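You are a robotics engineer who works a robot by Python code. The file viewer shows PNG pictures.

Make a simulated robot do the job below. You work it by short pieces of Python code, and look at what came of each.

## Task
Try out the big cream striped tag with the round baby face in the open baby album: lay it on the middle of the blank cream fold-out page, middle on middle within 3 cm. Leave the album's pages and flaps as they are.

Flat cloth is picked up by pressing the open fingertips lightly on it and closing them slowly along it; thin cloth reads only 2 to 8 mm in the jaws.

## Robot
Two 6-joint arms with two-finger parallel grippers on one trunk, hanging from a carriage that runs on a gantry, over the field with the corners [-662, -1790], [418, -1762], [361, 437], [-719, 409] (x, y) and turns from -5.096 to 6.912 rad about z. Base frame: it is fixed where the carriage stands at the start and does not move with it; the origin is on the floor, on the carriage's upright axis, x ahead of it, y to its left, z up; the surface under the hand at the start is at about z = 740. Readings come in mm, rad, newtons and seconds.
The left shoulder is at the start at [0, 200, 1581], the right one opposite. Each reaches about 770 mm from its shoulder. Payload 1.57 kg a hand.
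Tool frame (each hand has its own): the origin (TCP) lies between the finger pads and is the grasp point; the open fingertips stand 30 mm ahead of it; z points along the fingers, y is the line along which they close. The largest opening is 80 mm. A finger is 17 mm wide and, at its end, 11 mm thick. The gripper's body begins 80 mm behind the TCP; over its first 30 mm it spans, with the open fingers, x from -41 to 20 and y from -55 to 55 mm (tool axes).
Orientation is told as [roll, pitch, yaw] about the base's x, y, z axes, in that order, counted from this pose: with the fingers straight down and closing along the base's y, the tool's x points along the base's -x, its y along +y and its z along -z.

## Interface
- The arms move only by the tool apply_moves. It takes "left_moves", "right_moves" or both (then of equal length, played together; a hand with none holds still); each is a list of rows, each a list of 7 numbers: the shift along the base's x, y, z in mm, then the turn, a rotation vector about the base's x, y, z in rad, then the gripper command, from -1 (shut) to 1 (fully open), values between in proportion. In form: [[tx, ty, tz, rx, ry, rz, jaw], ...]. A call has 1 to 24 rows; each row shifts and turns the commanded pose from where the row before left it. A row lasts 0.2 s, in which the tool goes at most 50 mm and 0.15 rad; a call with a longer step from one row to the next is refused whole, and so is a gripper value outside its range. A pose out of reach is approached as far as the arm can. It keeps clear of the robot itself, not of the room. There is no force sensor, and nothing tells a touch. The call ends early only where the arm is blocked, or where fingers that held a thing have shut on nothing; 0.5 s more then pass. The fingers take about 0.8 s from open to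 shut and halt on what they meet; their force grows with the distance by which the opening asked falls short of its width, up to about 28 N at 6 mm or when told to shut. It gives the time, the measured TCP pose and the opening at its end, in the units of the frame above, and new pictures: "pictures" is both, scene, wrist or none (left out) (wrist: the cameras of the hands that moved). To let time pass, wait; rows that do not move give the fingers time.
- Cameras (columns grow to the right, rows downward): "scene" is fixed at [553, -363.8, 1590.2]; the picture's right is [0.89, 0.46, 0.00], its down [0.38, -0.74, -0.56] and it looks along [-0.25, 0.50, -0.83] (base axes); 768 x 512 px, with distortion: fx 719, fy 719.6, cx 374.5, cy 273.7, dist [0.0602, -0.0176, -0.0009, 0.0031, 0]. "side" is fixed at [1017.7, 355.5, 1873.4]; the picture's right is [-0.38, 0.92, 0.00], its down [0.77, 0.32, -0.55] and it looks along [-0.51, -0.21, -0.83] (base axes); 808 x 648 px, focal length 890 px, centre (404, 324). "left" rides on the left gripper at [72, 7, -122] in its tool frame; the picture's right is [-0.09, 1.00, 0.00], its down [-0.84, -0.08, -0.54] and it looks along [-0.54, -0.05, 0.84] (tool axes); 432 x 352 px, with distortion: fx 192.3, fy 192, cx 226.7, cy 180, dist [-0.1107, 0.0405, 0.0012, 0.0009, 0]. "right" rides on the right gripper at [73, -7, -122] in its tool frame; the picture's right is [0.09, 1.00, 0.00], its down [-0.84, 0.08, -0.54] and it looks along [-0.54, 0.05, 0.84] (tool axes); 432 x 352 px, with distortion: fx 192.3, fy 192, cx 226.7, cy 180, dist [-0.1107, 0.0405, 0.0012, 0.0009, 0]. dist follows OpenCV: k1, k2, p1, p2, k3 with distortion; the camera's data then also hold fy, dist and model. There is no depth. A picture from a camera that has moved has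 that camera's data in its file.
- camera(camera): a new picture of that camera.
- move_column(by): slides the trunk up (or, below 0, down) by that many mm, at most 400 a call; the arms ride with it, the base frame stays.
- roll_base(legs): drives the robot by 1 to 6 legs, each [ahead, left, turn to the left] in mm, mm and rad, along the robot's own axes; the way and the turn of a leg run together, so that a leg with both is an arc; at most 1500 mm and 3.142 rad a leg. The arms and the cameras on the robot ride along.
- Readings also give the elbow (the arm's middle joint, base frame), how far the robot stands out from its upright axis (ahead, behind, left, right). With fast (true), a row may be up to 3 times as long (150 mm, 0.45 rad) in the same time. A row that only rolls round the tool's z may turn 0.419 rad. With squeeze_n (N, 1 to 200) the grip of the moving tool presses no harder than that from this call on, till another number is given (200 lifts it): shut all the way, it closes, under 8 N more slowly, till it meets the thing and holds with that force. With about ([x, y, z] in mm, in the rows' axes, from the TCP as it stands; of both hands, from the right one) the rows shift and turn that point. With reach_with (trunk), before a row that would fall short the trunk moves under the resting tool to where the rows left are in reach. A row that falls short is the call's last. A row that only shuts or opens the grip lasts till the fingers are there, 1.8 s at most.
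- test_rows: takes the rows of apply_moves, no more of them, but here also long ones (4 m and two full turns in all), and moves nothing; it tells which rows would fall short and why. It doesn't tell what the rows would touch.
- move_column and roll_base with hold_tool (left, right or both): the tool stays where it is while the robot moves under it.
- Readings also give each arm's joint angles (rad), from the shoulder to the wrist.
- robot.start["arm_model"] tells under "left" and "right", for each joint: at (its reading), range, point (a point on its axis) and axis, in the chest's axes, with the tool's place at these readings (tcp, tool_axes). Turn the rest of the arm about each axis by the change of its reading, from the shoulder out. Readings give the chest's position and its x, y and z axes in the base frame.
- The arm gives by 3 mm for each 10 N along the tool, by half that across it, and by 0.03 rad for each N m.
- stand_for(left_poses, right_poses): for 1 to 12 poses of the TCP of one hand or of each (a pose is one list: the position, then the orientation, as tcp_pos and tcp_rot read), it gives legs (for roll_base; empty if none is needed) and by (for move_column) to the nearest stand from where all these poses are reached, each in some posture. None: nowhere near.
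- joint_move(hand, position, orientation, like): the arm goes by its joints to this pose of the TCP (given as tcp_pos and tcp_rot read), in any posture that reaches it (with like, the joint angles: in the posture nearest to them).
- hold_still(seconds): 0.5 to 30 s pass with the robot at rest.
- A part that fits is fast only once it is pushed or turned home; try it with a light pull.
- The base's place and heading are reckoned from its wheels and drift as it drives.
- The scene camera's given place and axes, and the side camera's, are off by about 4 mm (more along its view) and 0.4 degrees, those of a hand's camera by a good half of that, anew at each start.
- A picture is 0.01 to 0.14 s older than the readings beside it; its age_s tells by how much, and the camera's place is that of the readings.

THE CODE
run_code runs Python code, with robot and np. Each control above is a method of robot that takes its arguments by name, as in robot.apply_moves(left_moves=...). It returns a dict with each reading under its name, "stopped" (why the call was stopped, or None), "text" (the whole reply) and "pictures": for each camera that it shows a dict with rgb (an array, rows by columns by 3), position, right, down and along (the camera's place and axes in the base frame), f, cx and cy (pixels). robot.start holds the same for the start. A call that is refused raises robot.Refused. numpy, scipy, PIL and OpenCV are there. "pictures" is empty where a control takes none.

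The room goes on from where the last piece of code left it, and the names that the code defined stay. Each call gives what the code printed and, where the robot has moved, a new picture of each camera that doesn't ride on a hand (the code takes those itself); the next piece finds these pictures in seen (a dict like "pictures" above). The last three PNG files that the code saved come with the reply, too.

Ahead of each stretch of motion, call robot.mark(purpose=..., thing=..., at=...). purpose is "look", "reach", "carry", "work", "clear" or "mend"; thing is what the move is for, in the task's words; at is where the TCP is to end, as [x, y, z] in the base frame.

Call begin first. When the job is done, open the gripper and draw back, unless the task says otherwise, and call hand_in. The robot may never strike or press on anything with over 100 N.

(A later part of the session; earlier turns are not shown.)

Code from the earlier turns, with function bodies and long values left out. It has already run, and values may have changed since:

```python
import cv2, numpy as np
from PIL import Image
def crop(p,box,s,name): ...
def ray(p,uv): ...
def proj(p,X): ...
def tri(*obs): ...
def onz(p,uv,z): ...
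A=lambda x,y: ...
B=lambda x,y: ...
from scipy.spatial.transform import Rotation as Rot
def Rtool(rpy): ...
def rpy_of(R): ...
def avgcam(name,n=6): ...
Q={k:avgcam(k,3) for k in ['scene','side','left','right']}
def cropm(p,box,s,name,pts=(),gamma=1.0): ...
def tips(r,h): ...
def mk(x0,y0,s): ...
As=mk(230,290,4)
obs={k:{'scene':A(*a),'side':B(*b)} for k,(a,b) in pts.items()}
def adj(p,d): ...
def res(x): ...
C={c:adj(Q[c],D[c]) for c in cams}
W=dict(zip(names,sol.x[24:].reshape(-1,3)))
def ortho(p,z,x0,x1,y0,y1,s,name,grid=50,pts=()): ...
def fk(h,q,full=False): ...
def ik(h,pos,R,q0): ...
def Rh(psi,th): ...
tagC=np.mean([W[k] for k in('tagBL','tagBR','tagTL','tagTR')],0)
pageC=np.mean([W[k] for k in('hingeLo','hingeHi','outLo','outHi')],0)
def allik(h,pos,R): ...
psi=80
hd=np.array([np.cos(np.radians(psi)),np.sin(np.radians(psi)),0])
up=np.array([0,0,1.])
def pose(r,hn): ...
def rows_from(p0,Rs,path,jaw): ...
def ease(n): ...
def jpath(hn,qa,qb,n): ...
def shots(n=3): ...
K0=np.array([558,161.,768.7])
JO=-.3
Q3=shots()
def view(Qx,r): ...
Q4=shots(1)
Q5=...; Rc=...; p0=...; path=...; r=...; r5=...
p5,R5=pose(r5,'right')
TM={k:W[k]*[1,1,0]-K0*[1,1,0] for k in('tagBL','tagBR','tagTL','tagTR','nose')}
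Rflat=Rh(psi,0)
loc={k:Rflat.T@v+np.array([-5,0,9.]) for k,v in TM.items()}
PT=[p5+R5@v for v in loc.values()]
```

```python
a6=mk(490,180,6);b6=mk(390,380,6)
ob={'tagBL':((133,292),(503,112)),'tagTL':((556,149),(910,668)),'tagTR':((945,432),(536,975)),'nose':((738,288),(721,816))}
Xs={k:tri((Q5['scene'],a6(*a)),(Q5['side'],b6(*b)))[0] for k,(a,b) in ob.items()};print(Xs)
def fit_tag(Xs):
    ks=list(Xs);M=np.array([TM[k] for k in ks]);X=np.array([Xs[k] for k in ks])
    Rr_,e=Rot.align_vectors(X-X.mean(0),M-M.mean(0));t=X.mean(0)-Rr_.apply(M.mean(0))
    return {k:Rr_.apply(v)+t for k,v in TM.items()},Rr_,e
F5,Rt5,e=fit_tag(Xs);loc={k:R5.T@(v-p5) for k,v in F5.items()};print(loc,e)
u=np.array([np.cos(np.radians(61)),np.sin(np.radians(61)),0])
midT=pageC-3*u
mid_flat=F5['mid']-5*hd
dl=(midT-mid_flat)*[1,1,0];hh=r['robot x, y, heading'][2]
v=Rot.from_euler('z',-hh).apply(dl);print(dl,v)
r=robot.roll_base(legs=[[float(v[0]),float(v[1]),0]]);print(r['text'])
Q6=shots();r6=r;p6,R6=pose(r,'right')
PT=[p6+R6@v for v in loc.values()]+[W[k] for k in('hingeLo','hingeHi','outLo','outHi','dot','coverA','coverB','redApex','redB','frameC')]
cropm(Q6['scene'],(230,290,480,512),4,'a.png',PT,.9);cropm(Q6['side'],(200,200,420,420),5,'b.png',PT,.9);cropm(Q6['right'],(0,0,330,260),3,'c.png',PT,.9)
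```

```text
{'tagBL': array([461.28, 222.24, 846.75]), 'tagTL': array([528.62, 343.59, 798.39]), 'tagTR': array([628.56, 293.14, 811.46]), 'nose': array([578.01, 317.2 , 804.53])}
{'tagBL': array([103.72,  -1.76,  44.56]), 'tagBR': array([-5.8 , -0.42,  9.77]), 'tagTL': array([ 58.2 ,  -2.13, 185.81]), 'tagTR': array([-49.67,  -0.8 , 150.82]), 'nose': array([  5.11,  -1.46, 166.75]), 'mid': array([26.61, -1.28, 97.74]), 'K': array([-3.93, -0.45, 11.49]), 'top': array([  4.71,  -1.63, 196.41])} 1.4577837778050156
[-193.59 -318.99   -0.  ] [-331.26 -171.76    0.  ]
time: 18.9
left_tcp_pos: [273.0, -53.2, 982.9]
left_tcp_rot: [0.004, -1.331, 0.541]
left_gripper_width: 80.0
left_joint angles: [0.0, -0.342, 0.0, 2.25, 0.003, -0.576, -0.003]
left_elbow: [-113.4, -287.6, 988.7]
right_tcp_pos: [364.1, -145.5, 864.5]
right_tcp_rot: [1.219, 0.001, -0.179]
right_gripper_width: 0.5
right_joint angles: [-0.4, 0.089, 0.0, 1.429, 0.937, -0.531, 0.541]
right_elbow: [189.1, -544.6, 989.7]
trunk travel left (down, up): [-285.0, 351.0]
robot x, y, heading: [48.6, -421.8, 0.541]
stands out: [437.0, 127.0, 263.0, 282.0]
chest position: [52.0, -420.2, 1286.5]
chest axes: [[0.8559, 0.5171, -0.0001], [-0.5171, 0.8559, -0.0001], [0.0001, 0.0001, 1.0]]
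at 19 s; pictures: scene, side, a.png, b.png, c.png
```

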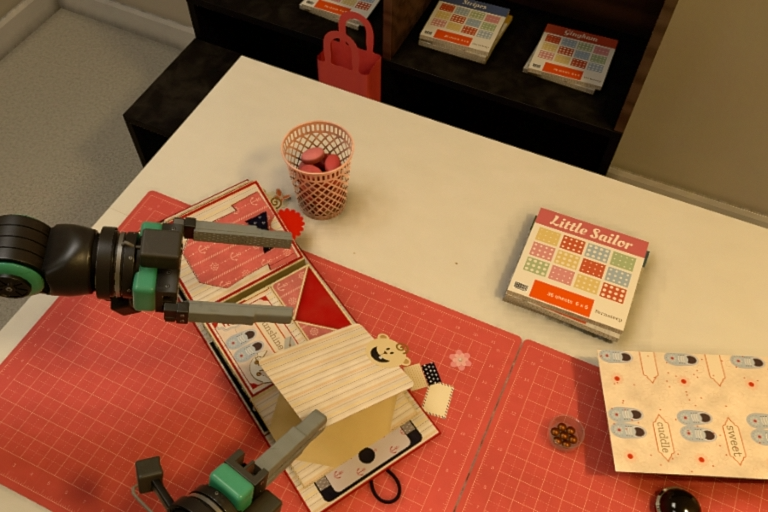

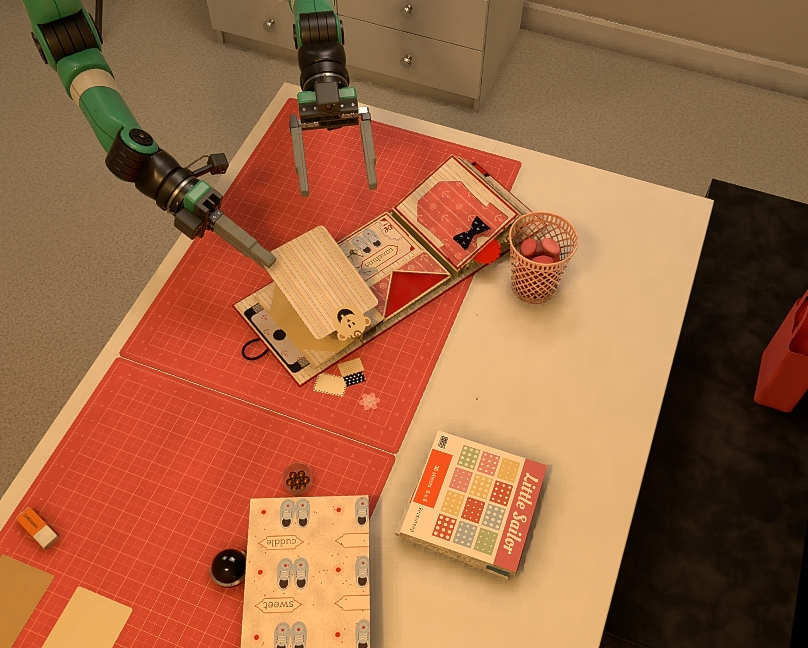

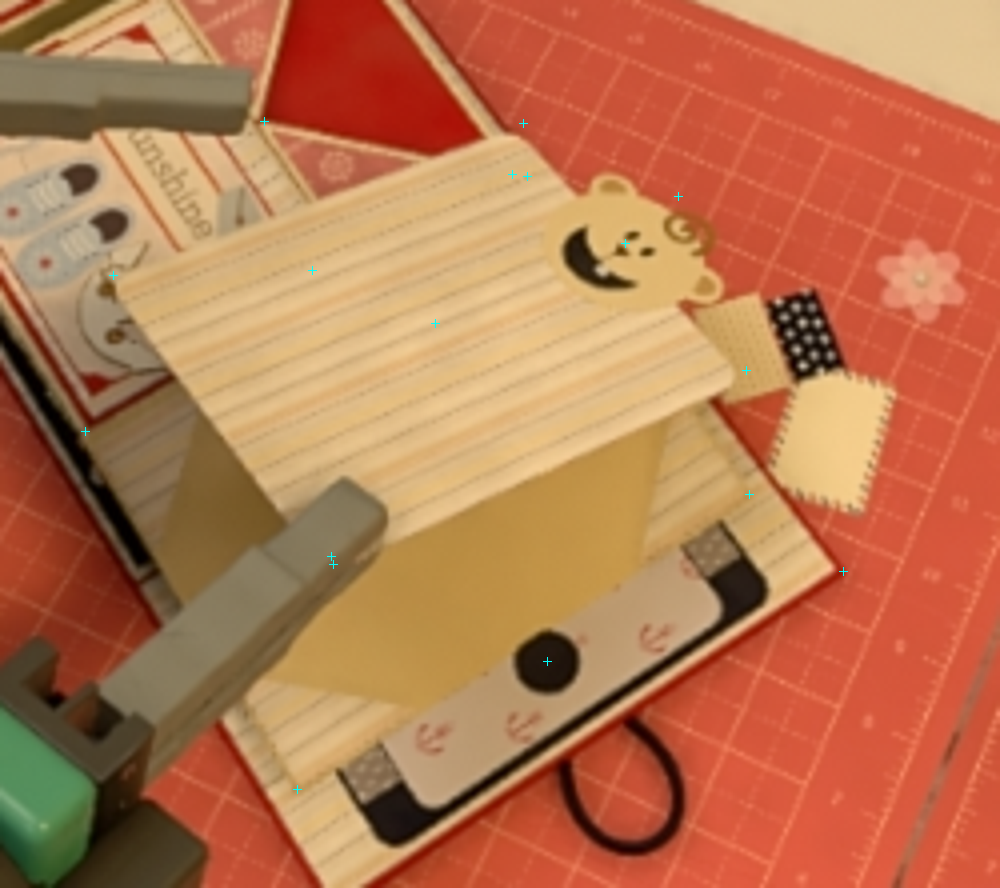

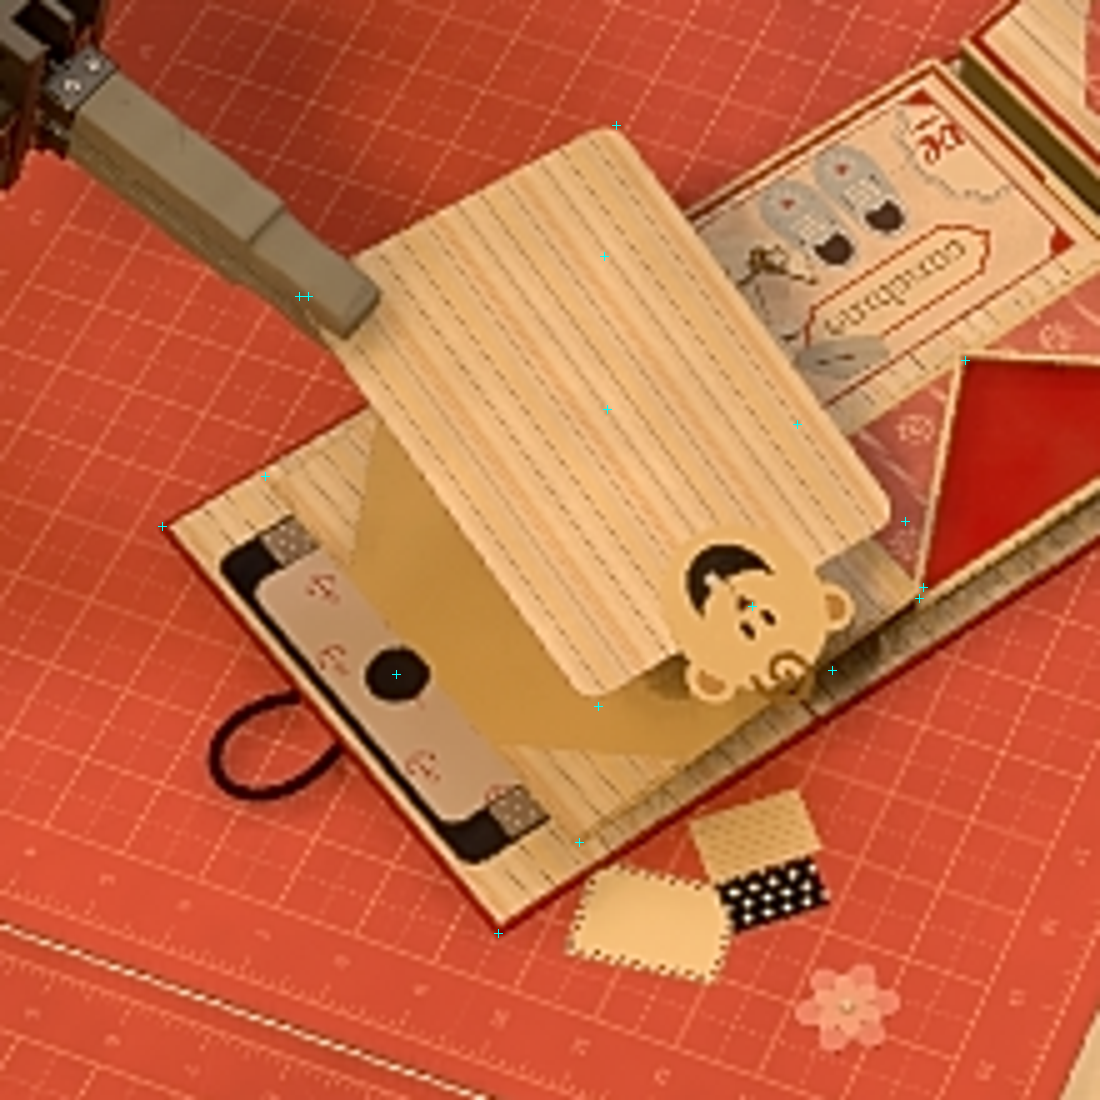

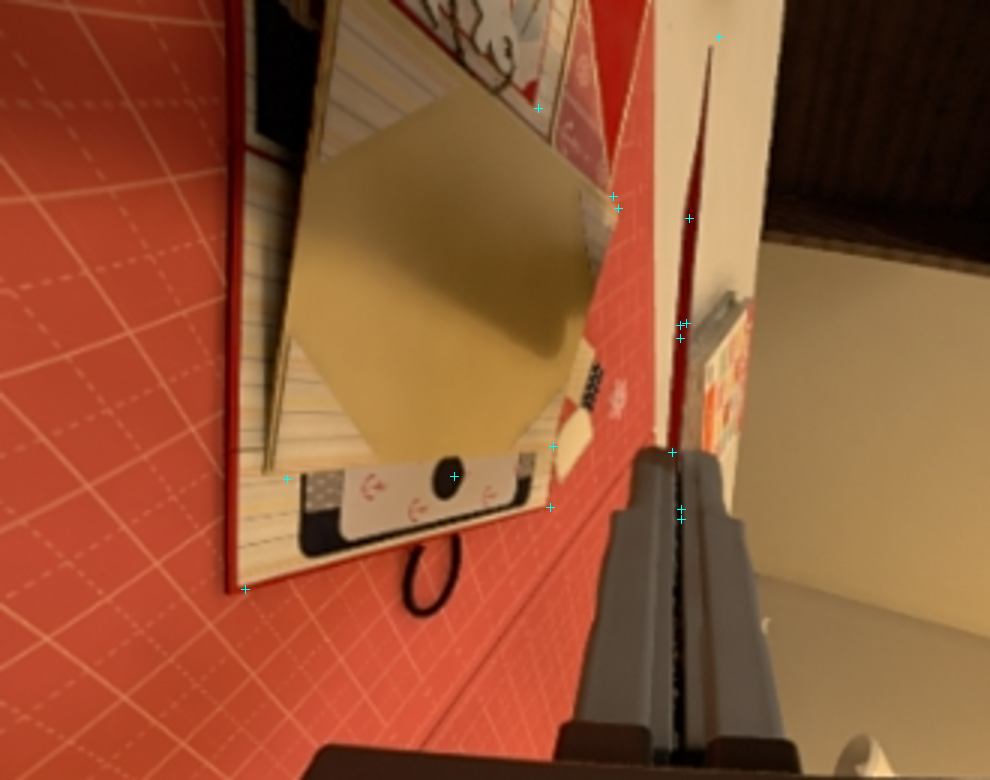

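```python
s5=mk(200,200,5)
ob={'tagBL':((110,279),(609,120)),'tagTL':((521,130),(898,519)),'tagTR':((741,380),(589,705)),'nose':((621,250),(746,604))}
Xs={k:tri((Q6['scene'],As(*a)),(Q6['side'],s5(*b)))[0] for k,(a,b) in ob.items()}
F6,Rt6,e=fit_tag(Xs);drift=F6['mid']-(p6+R6@loc['mid']);print(F6,e,'drift',drift)
hc=dict(Q6['right']);hc['position']=hc['position']+drift;h3=mk(0,0,3)
for k,uv in {'outLo':(270,473),'coverB':(230,593),'dot':(449,477),'outHi':(549,448)}.items():
    print(k,tri((hc,h3(*uv)),*[(C[c],q) for c,q in obs[k].items()]))
psi2=78.7;R1=Rh(psi2,20);hd2=Rh(psi2,0)[:,2]
# touchdown pose (in the robot's reckoning)
p1=midT+5.5*hd2-R1@loc['mid'];p1[2]=760-(R1@loc['tagTL'])[2];p1-=drift
K1=p1+R1@loc['K'];print('p1',p1,'K1',K1+drift)
path=[];jaw=[]
for s in ease(5):
    path.append((p6+(p1-p6)*s,Rot.from_rotvec(s*Rot.from_matrix(R1@R6.T).as_rotvec()).as_matrix()@R6));jaw.append(-1)
L=174;zK2=773.5-drift[2];z0=K1[2]-L*np.sin(np.radians(20.5))
for i,s in enumerate(ease(8)):
    w=14+12*s;zk=K1[2]+(zK2-K1[2])*(.06+.94*s);ph=np.arcsin((zk-z0)/L)
    Kw=K1-hd2*L*(np.cos(ph)-np.cos(np.radians(20.5)));Kw[2]=zk
    R=Rh(psi2,20+18*s);path.append((Kw-R@np.array([-4,-w/2,11.5]),R));jaw.append(-1+w/40)
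rows=rows_from(p6,R6,path,jaw);print(np.array(rows),path[-1][0],Kw+drift)
pe,Re=path[-1]
wd=[(pe-hd2*a+up*b,Re) for a,b in[(12,0),(30,3),(48,15),(62,35),(70,50)]]
print(robot.test_rows(right_moves=rows+rows_from(pe,Re,wd,0))['text'])
ch=np.array(r['chest position']);Rb=Rot.from_euler('z',.543).as_matrix();q=np.array(r['right_joint angles'])
for p,R in path[4::2]+wd:
    q,e=ik('right',Rb.T@(p-ch),Rb.T@R,q);print(q)
```

```text
{'tagBL': array([269.72, -88.35, 849.24]), 'tagBR': array([ 371.79, -139.86,  860.84]), 'tagTL': array([337.63,  33.46, 798.51]), 'tagTR': array([438.05, -17.94, 810.19]), 'nose': array([386.75,   6.46, 804.92]), 'mid': array([354.3 , -53.18, 829.7 ]), 'K': array([ 370.23, -137.94,  860.24]), 'top': array([392.  ,  33.68, 794.33])} 0.8239794578586204 drift [ 0.16 -2.28  0.05]
outLo (array([ 366.92, -169.07,  747.29]), [np.float64(2.09433685307013), np.float64(2.344808846552461), np.float64(0.8485625068454434)])
coverB (array([ 394.22, -193.46,  742.85]), [np.float64(2.926059632646688), np.float64(2.176092787278177), np.float64(1.386967881810452), np.float64(1.3816051302861754)])
dot (array([ 415.31, -100.23,  744.7 ]), [np.float64(2.45375578114365), np.float64(1.3640095124706646), np.float64(1.2307067726878747), np.float64(0.47518746663329453), np.float64(0.5533897950196699)])
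outHi (array([446.91, -23.87, 743.55]), [np.float64(2.4067849457766153), np.float64(1.3142636680082393), np.float64(1.282970738339729)])
p1 [ 359.99 -153.72  825.5 ] K1 [ 366.1  -146.33  821.2 ]
[[-0.62 -1.25 -5.93  0.   -0.   -0.   -1.  ]
 [-0.92 -1.84 -8.74  0.   -0.   -0.   -1.  ]
 [-1.02 -2.04 -9.67  0.   -0.   -0.   -1.  ]
 [-0.92 -1.84 -8.74  0.   -0.   -0.   -1.  ]
 [-0.62 -1.25 -5.93  0.   -0.   -0.   -1.  ]
 [ 0.    0.38  0.22 -0.03  0.01  0.   -0.62]
 [-0.19 -0.93 -4.4  -0.04  0.01 -0.   -0.59]
 [-0.16 -0.8  -5.31 -0.04  0.01 -0.   -0.55]
 [-0.1  -0.49 -5.82 -0.05  0.01 -0.   -0.5 ]
 [-0.02 -0.11 -5.9  -0.05  0.01  0.   -0.45]
 [ 0.04  0.22 -5.52 -0.04  0.01  0.   -0.41]
 [ 0.08  0.42 -4.67 -0.04  0.01  0.   -0.38]
 [ 0.08  0.42 -3.33 -0.03  0.01 -0.   -0.35]] [ 359.74 -154.62  790.78] [ 364.04 -156.64  773.5 ]
every row is in reach
[-0.41  0.09  0.    1.25  1.22 -0.42  0.23]
[-0.42  0.09  0.    1.29  1.   -0.45  0.45]
[-0.43  0.11  0.    1.3   0.77 -0.51  0.66]
[-0.44  0.14  0.    1.29  0.6  -0.58  0.82]
[-0.45  0.17  0.    1.27  0.51 -0.63  0.9 ]
[-0.44  0.13  0.    1.32  0.52 -0.65  0.89]
[-0.42  0.07  0.    1.41  0.53 -0.69  0.88]
[-0.39  0.    0.    1.54  0.51 -0.76  0.9 ]
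[-0.36 -0.05  0.    1.68  0.49 -0.85  0.93]
[-0.35 -0.07  0.    1.77  0.48 -0.91  0.95]
at 19 s; pictures: scene, side
```

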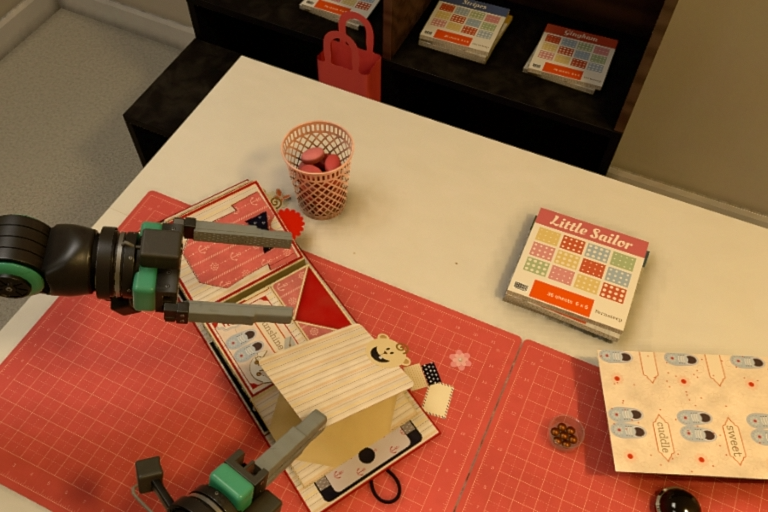

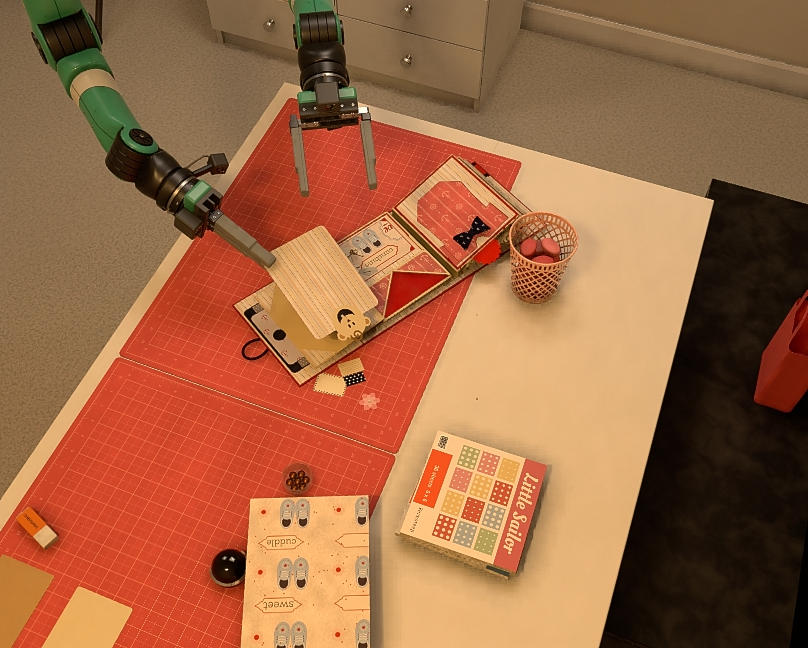

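```python
robot.mark(purpose='carry',thing='big cream striped tag, onto the middle of the blank cream fold-out page',at=[float(v) for v in pe])
r=robot.apply_moves(right_moves=rows);print(r['text'])
Q7=shots();r7=r
PT=[t+drift for t in tips(r,'right')]+[W[k] for k in('hingeLo','hingeHi','outLo','outHi','dot','coverA','coverB')]+[pageC]
cropm(Q7['scene'],(230,290,480,512),4,'a.png',PT,.9);cropm(Q7['side'],(200,200,420,420),5,'b.png',PT,.9);cropm(Q7['right'],(60,0,360,260),4,'c.png',(),.9)
```

```text
time: 22.0
left_tcp_pos: [272.8, -53.5, 983.0]
left_tcp_rot: [0.006, -1.331, 0.541]
left_gripper_width: 80.0
left_joint angles: [0.0, -0.342, 0.0, 2.25, 0.003, -0.576, -0.003]
left_elbow: [-113.4, -287.6, 988.7]
right_tcp_pos: [360.5, -156.2, 790.5]
right_tcp_rot: [0.909, 0.0, -0.193]
right_gripper_width: 26.2
right_joint angles: [-0.452, 0.173, 0.0, 1.269, 0.517, -0.635, 0.899]
right_elbow: [200.8, -520.7, 993.0]
right joints allow a turn about the tool's z of: [2.094, -3.84]
trunk travel left (down, up): [-285.0, 351.0]
robot x, y, heading: [48.4, -422.2, 0.541]
stands out: [433.0, 127.0, 263.0, 284.0]
chest position: [51.9, -420.5, 1286.5]
chest axes: [[0.8559, 0.5171, 0.0], [-0.5171, 0.8559, 0.0], [0.0, 0.0, 1.0]]
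at 22 s; pictures: scene, side, a.png, b.png, c.png
```

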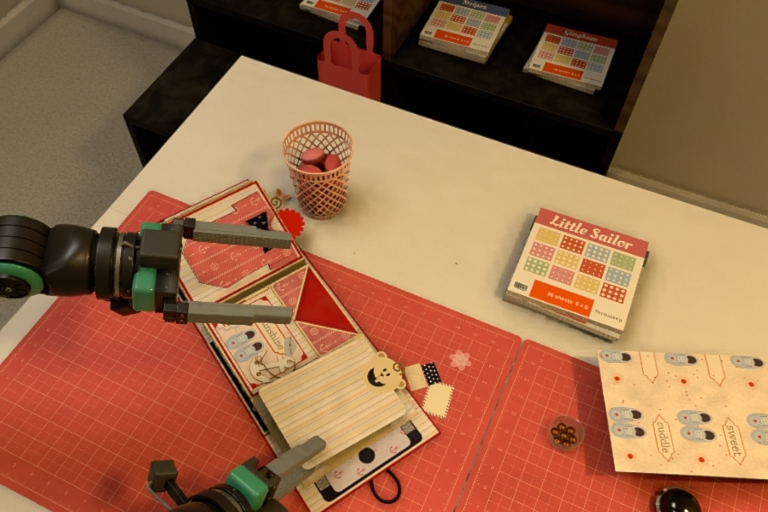

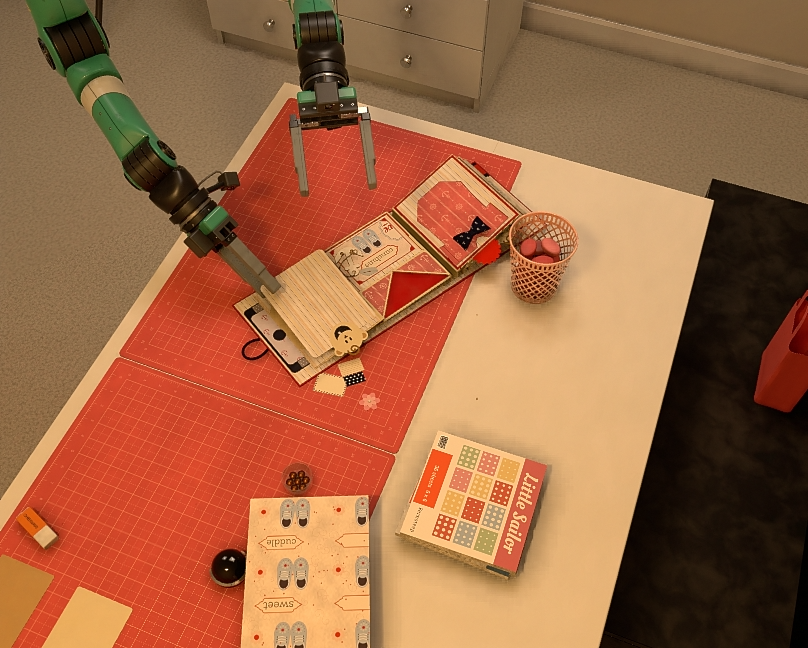

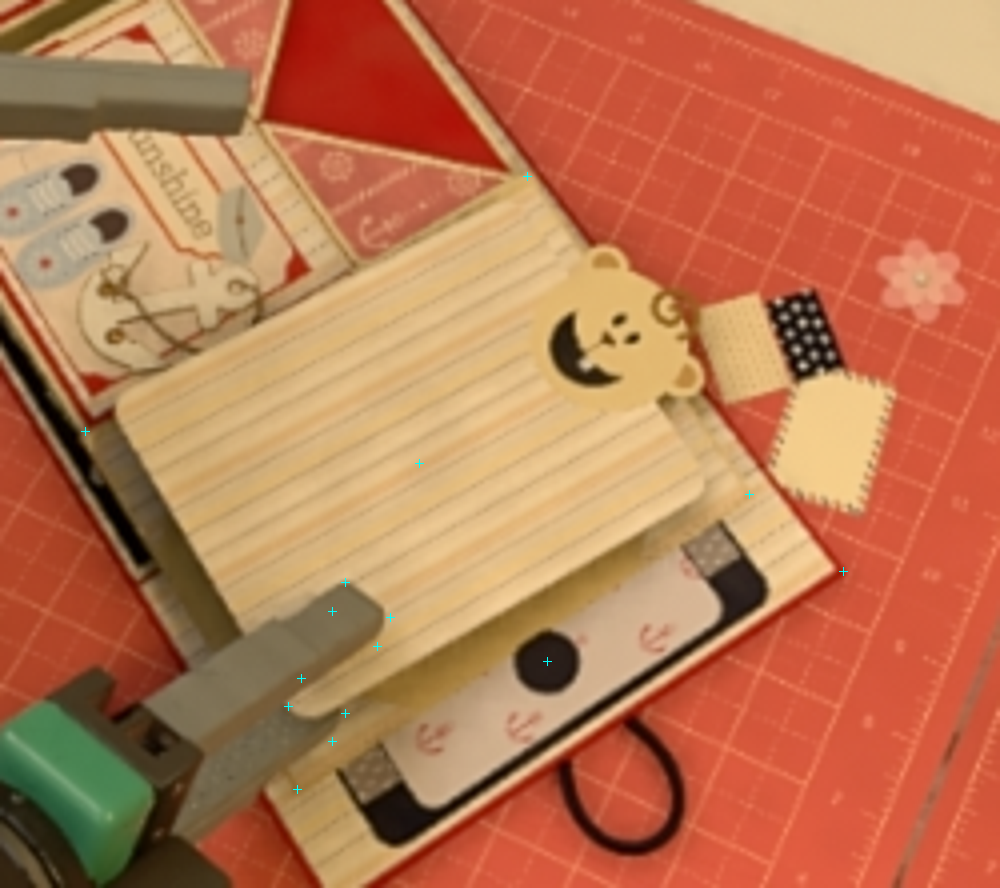

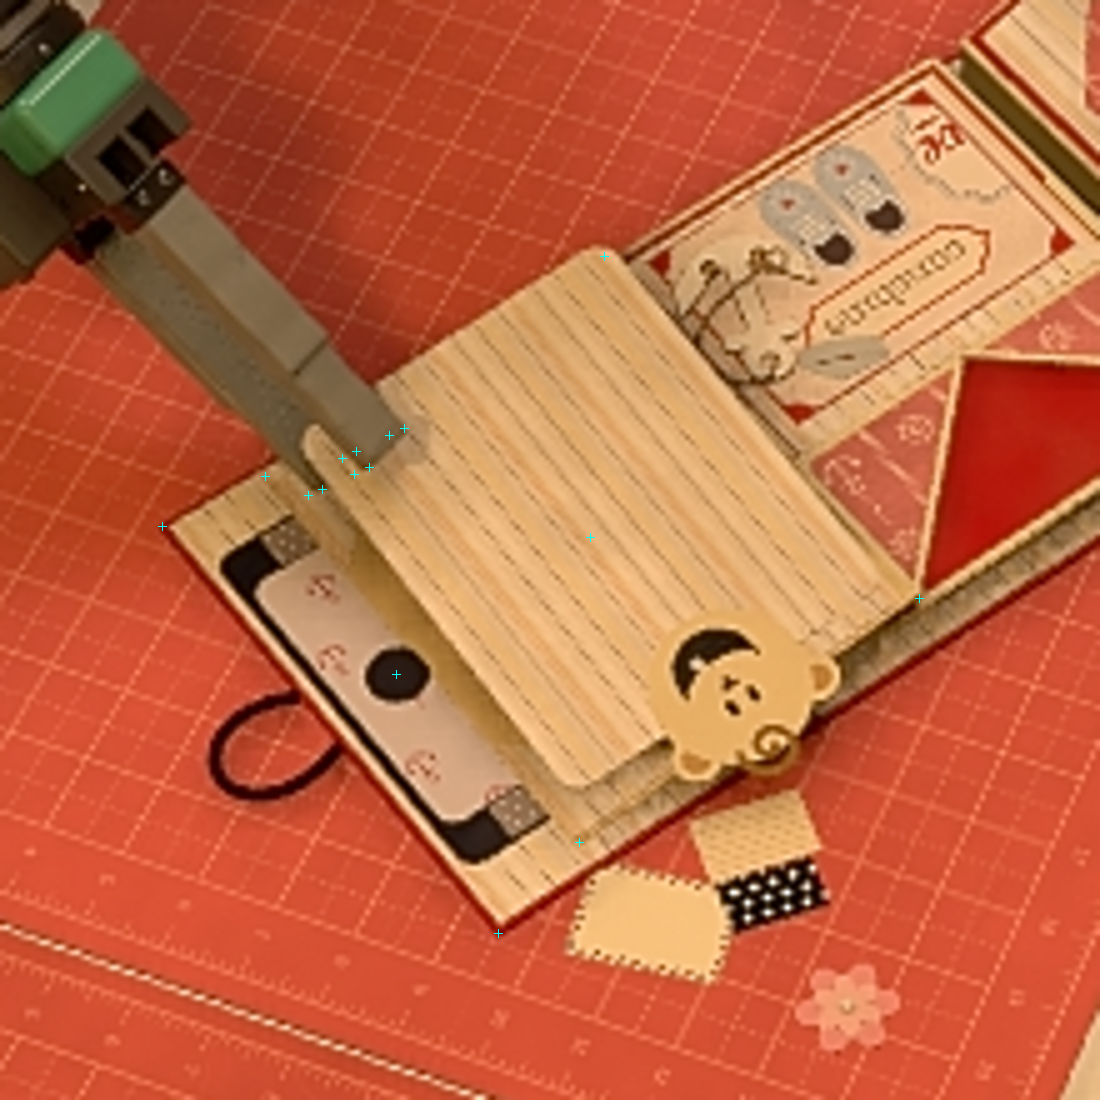

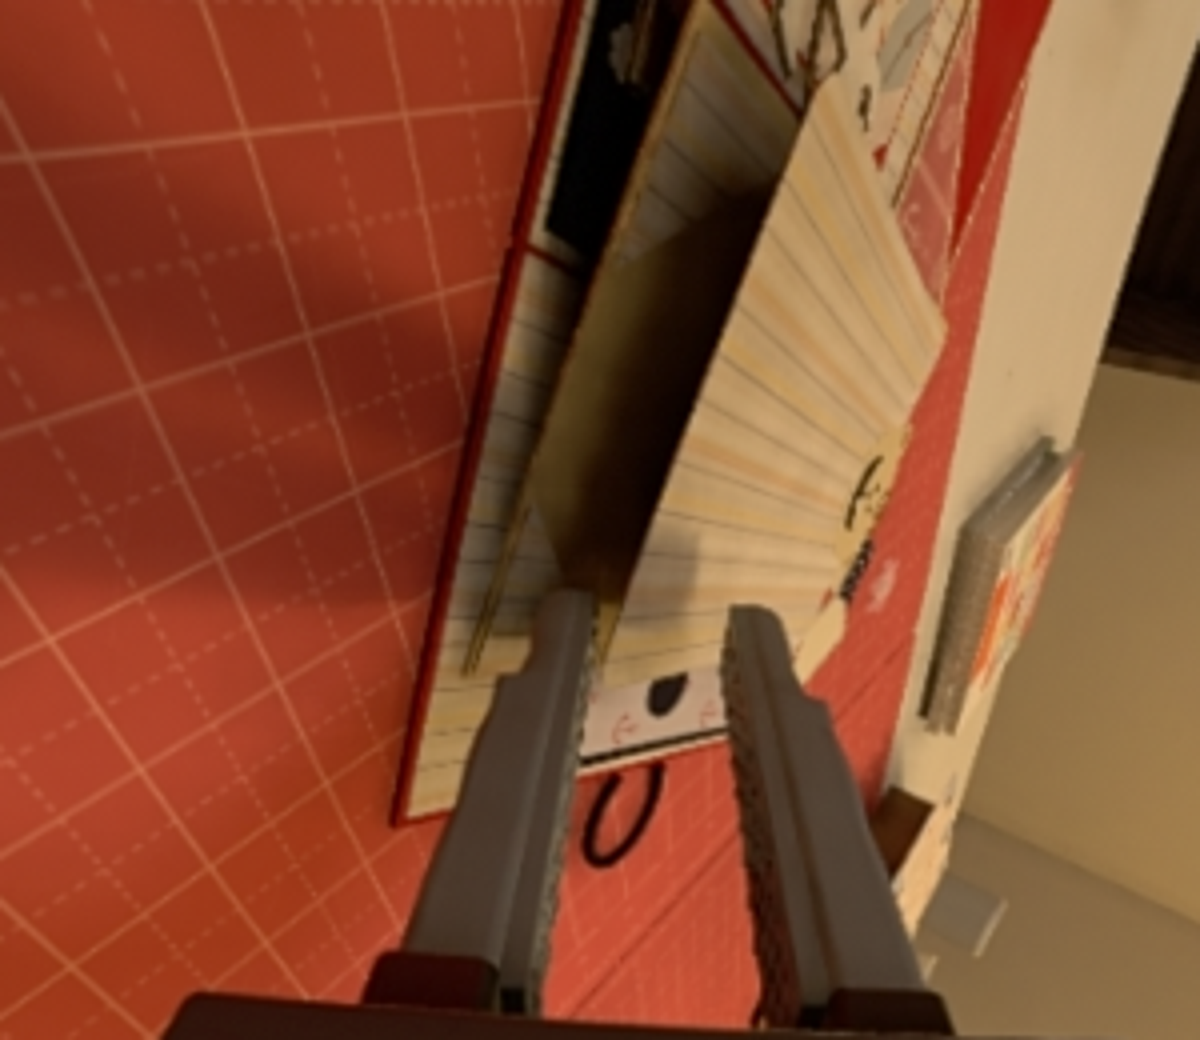

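```python
p7,R7=pose(r,'right');pend=p7-85*hd2+65*up
robot.mark(purpose='clear',thing='big cream striped tag with the round baby face',at=[float(v) for v in pend])
path=[(p7-a*hd2+b*up,R7) for a,b in[(11,-.8),(22,-1.2)]]
r=robot.apply_moves(right_moves=rows_from(p7,R7,path,-.35));print(r['stopped'],r['right_tcp_pos'])
Q8=shots();r8=r
PT=[W[k] for k in('hingeLo','hingeHi','outLo','outHi','dot','coverA','coverB')]+[pageC]
cropm(Q8['scene'],(230,290,480,512),4,'a.png',PT,.9);cropm(Q8['side'],(200,200,420,420),5,'b.png',PT,.9);cropm(Q8['right'],(60,0,360,260),4,'c.png',(),.9)
```

```text
None [356.5, -178.2, 788.3]
at 23 s; pictures: scene, side, a.png, b.png, c.png
```

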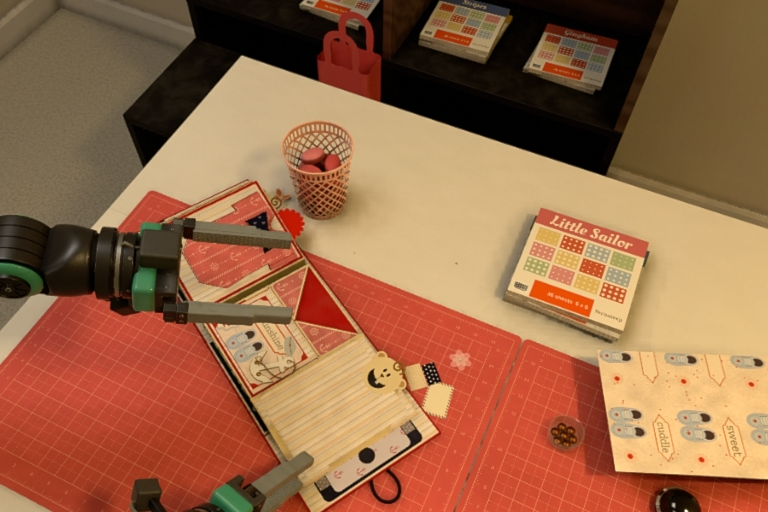

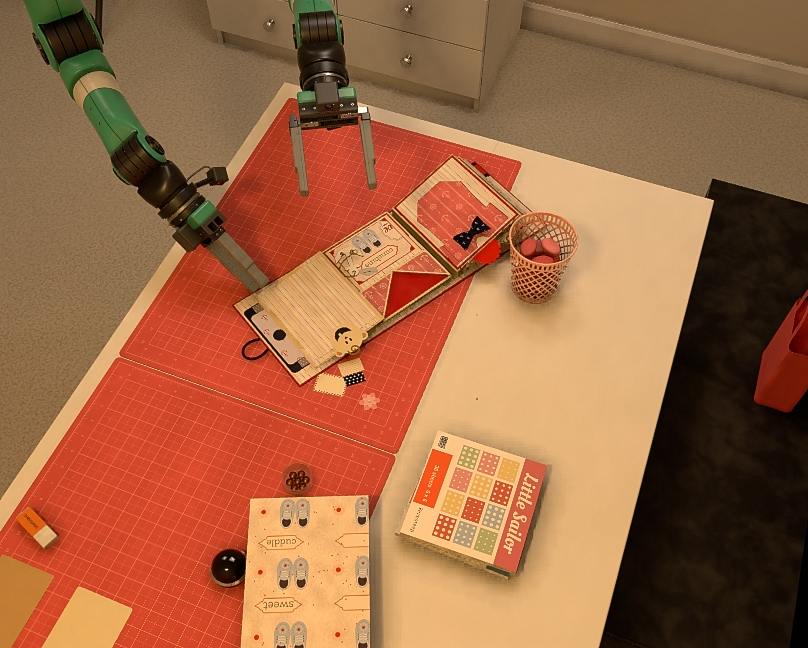

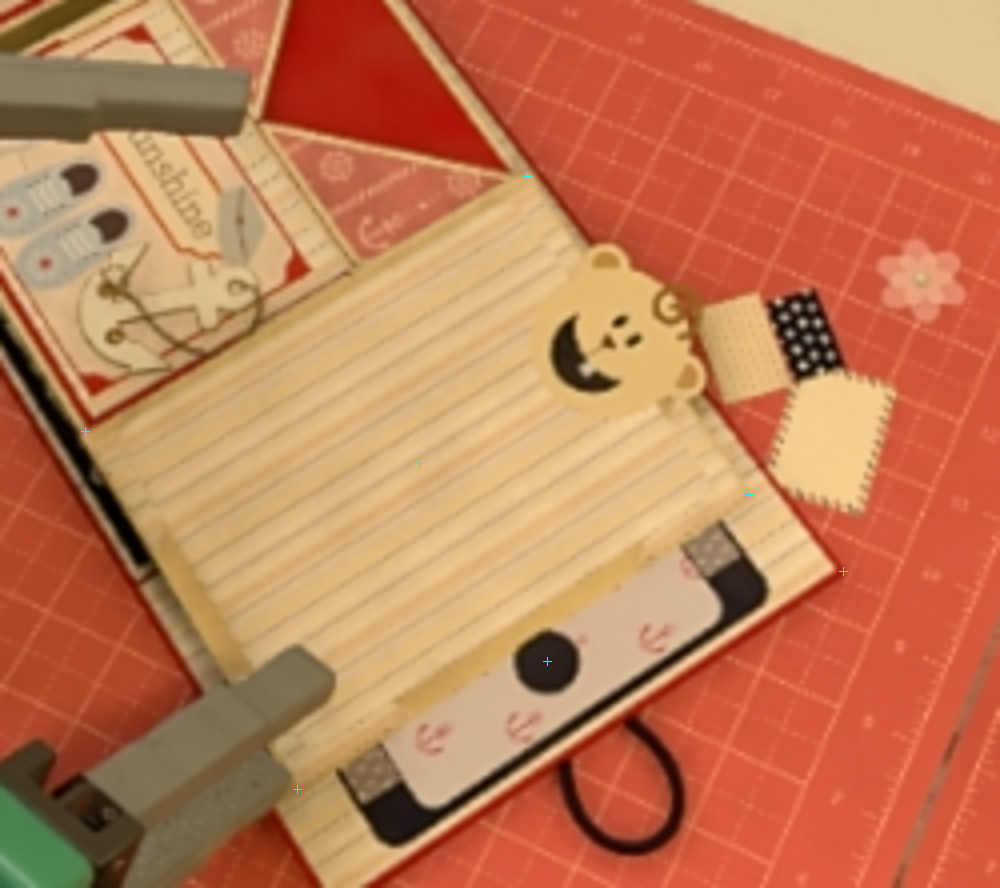

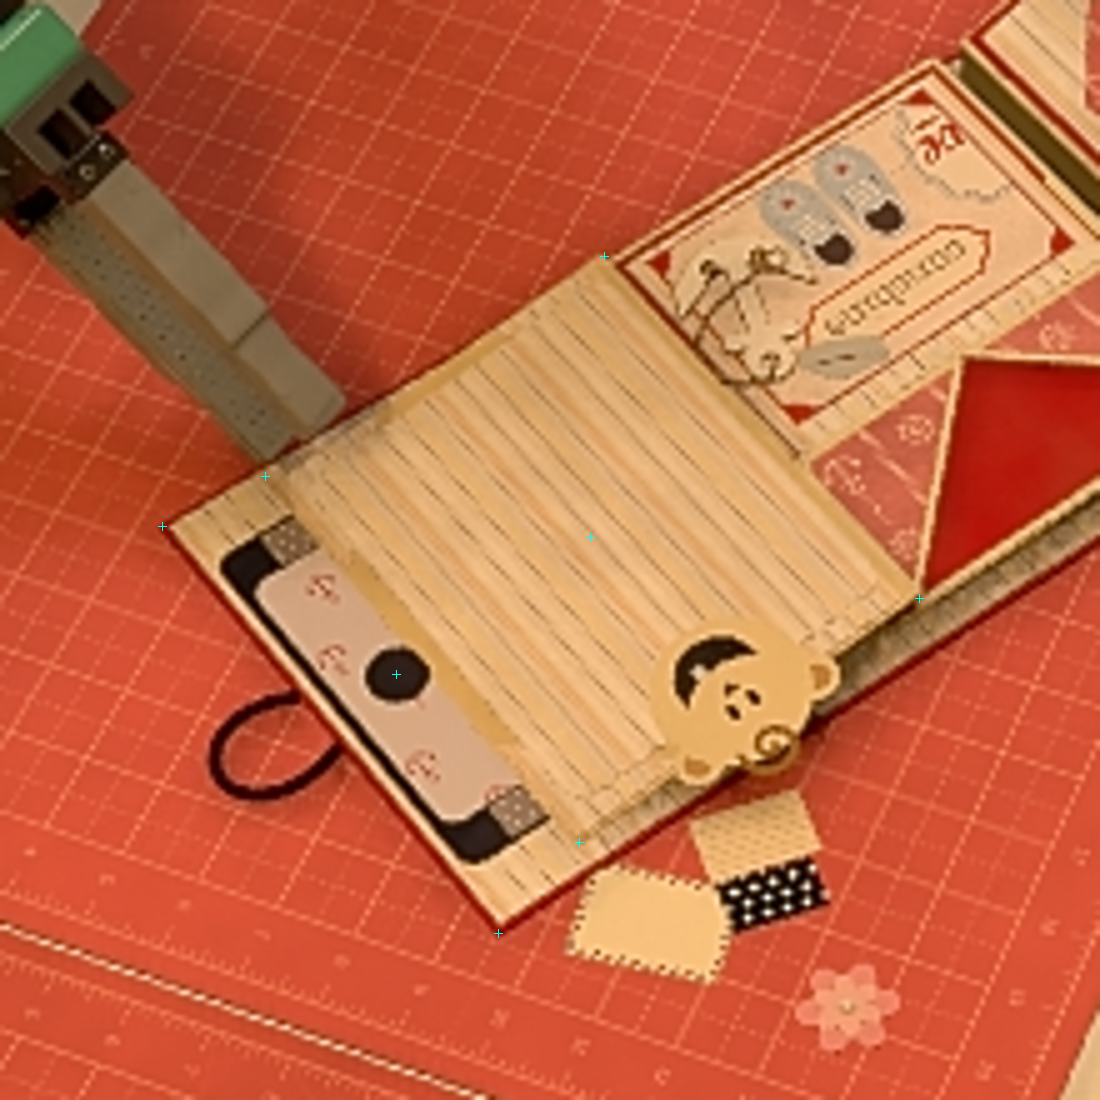

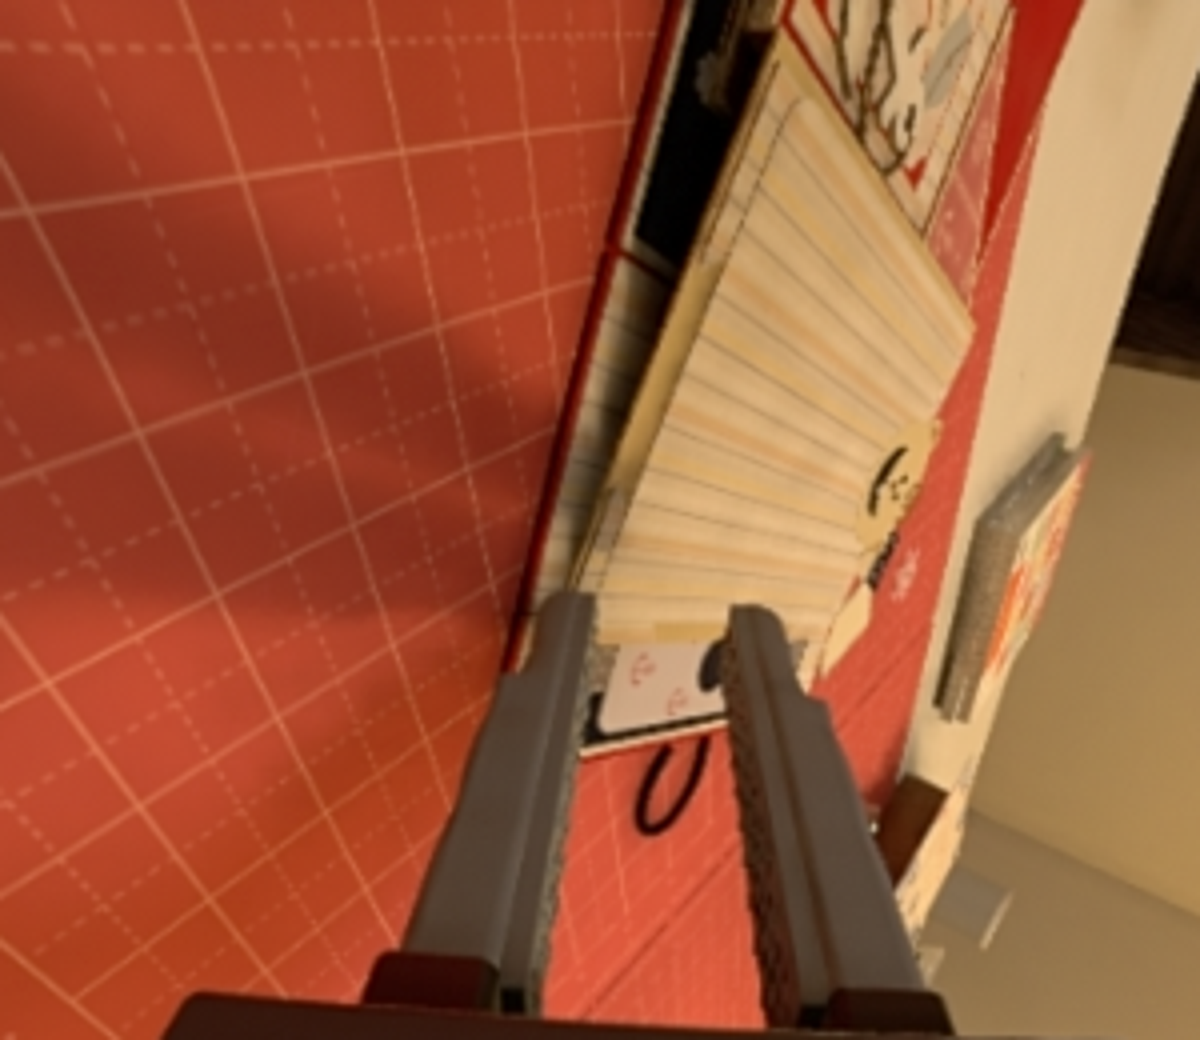

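```python
p8,R8=pose(r,'right');pend=p8-65*hd2+90*up
robot.mark(purpose='clear',thing='big cream striped tag with the round baby face',at=[float(v) for v in pend])
ss=ease(6);path=[(p8+(pend-p8)*s,Rh(psi2,38-12*s)) for s in ss]
rows=rows_from(p8,R8,path,[-.35,-.35,0,.4,.8,1])
t=robot.test_rows(right_moves=rows)['text'];print(t)
if 'every row is in reach' in t:
    r=robot.apply_moves(right_moves=rows);print(r['text'])
Q9=shots()
nose=tri((Q9['scene'],As(609,343)),(Q9['side'],s5(731,689)));print('nose',nose)
mid=nose[0]-(W['nose']-tagC);print('mid',mid,'page',pageC,np.linalg.norm((mid-pageC)[:2]))
cropm(Q9['scene'],(230,290,480,512),4,'a.png',PT+[nose[0]],1.2)
Image.fromarray(np.clip(np.abs(Q9['side']['rgb'].astype(int)-Q['side']['rgb'])*3,0,255).astype(np.uint8)).save('b.png')
```

```text
every row is in reach
time: 24.8
left_tcp_pos: [273.0, -53.4, 983.0]
left_tcp_rot: [0.006, -1.331, 0.541]
left_gripper_width: 80.0
left_joint angles: [0.0, -0.342, 0.0, 2.25, 0.003, -0.576, -0.005]
left_elbow: [-113.4, -287.6, 988.7]
right_tcp_pos: [344.4, -240.8, 880.0]
right_tcp_rot: [1.113, 0.001, -0.201]
right_gripper_width: 79.4
right_joint angles: [-0.257, -0.19, 0.0, 1.89, 0.737, -0.808, 0.737]
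right_elbow: [137.7, -607.3, 983.2]
right joints allow a turn about the tool's z of: [2.269, -3.665]
trunk travel left (down, up): [-285.0, 351.0]
robot x, y, heading: [48.4, -422.2, 0.541]
stands out: [413.0, 127.0, 263.0, 277.0]
chest position: [52.0, -420.4, 1286.5]
chest axes: [[0.8559, 0.5171, 0.0001], [-0.5171, 0.8559, 0.0], [-0.0001, -0.0001, 1.0]]
nose (array([386.74,  -0.92, 755.12]), [np.float64(0.31537446594733026), np.float64(0.3153744659472643)])
mid [352.06 -64.33 753.86] page [352.35 -63.91 754.35] 0.510567322736011
at 25 s; pictures: scene, side, a.png, b.png
```

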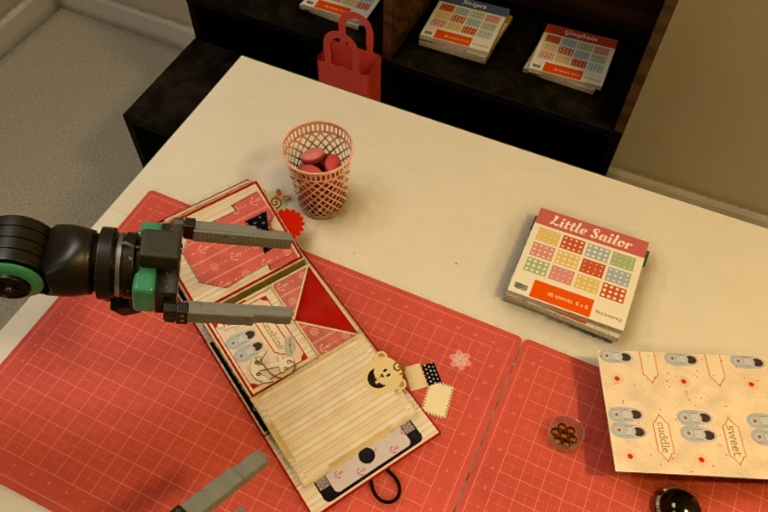

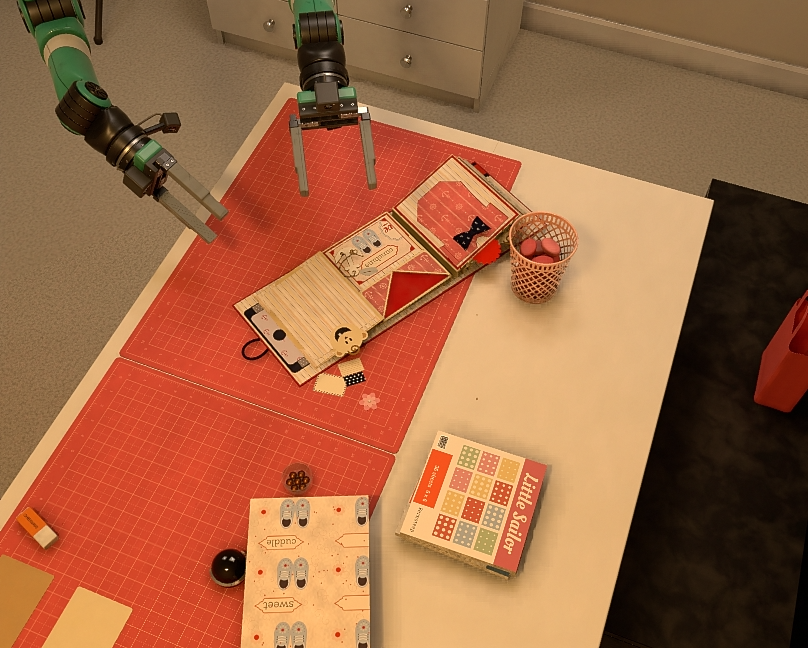

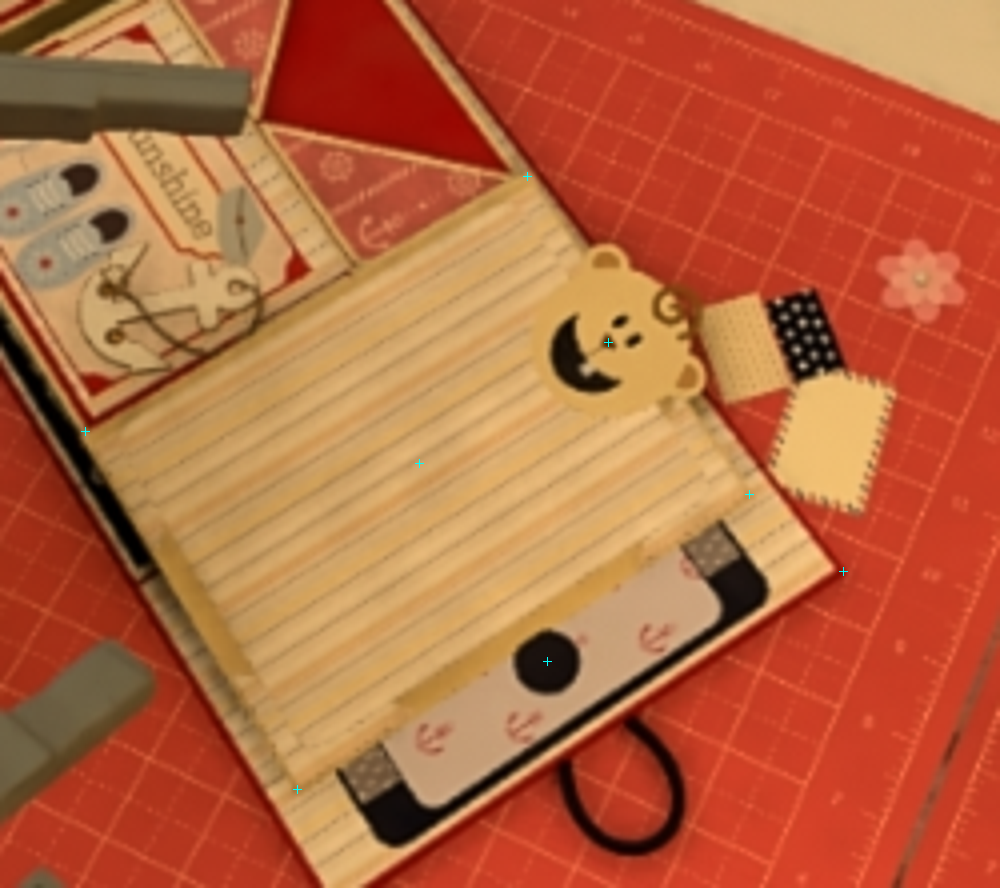

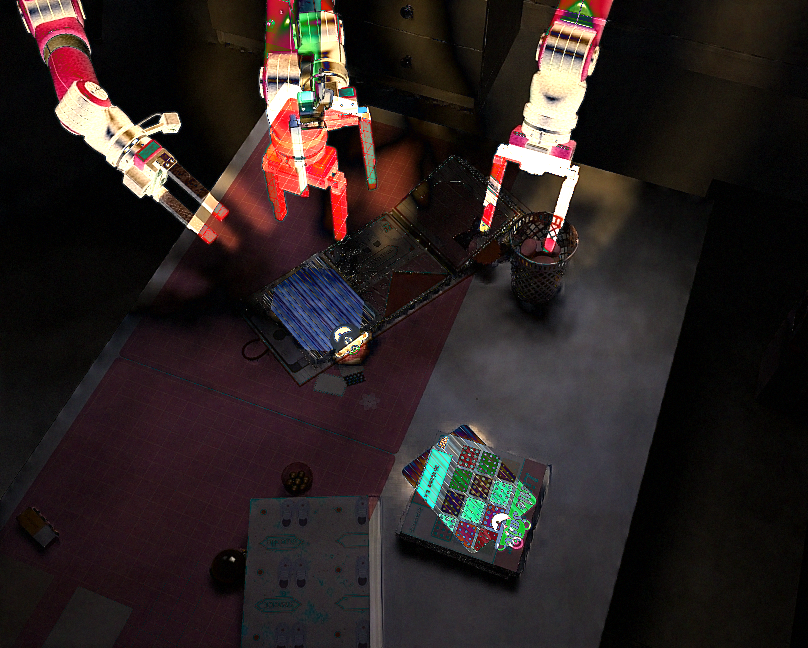

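Request:
hand_in()

```text
Handed in.
```

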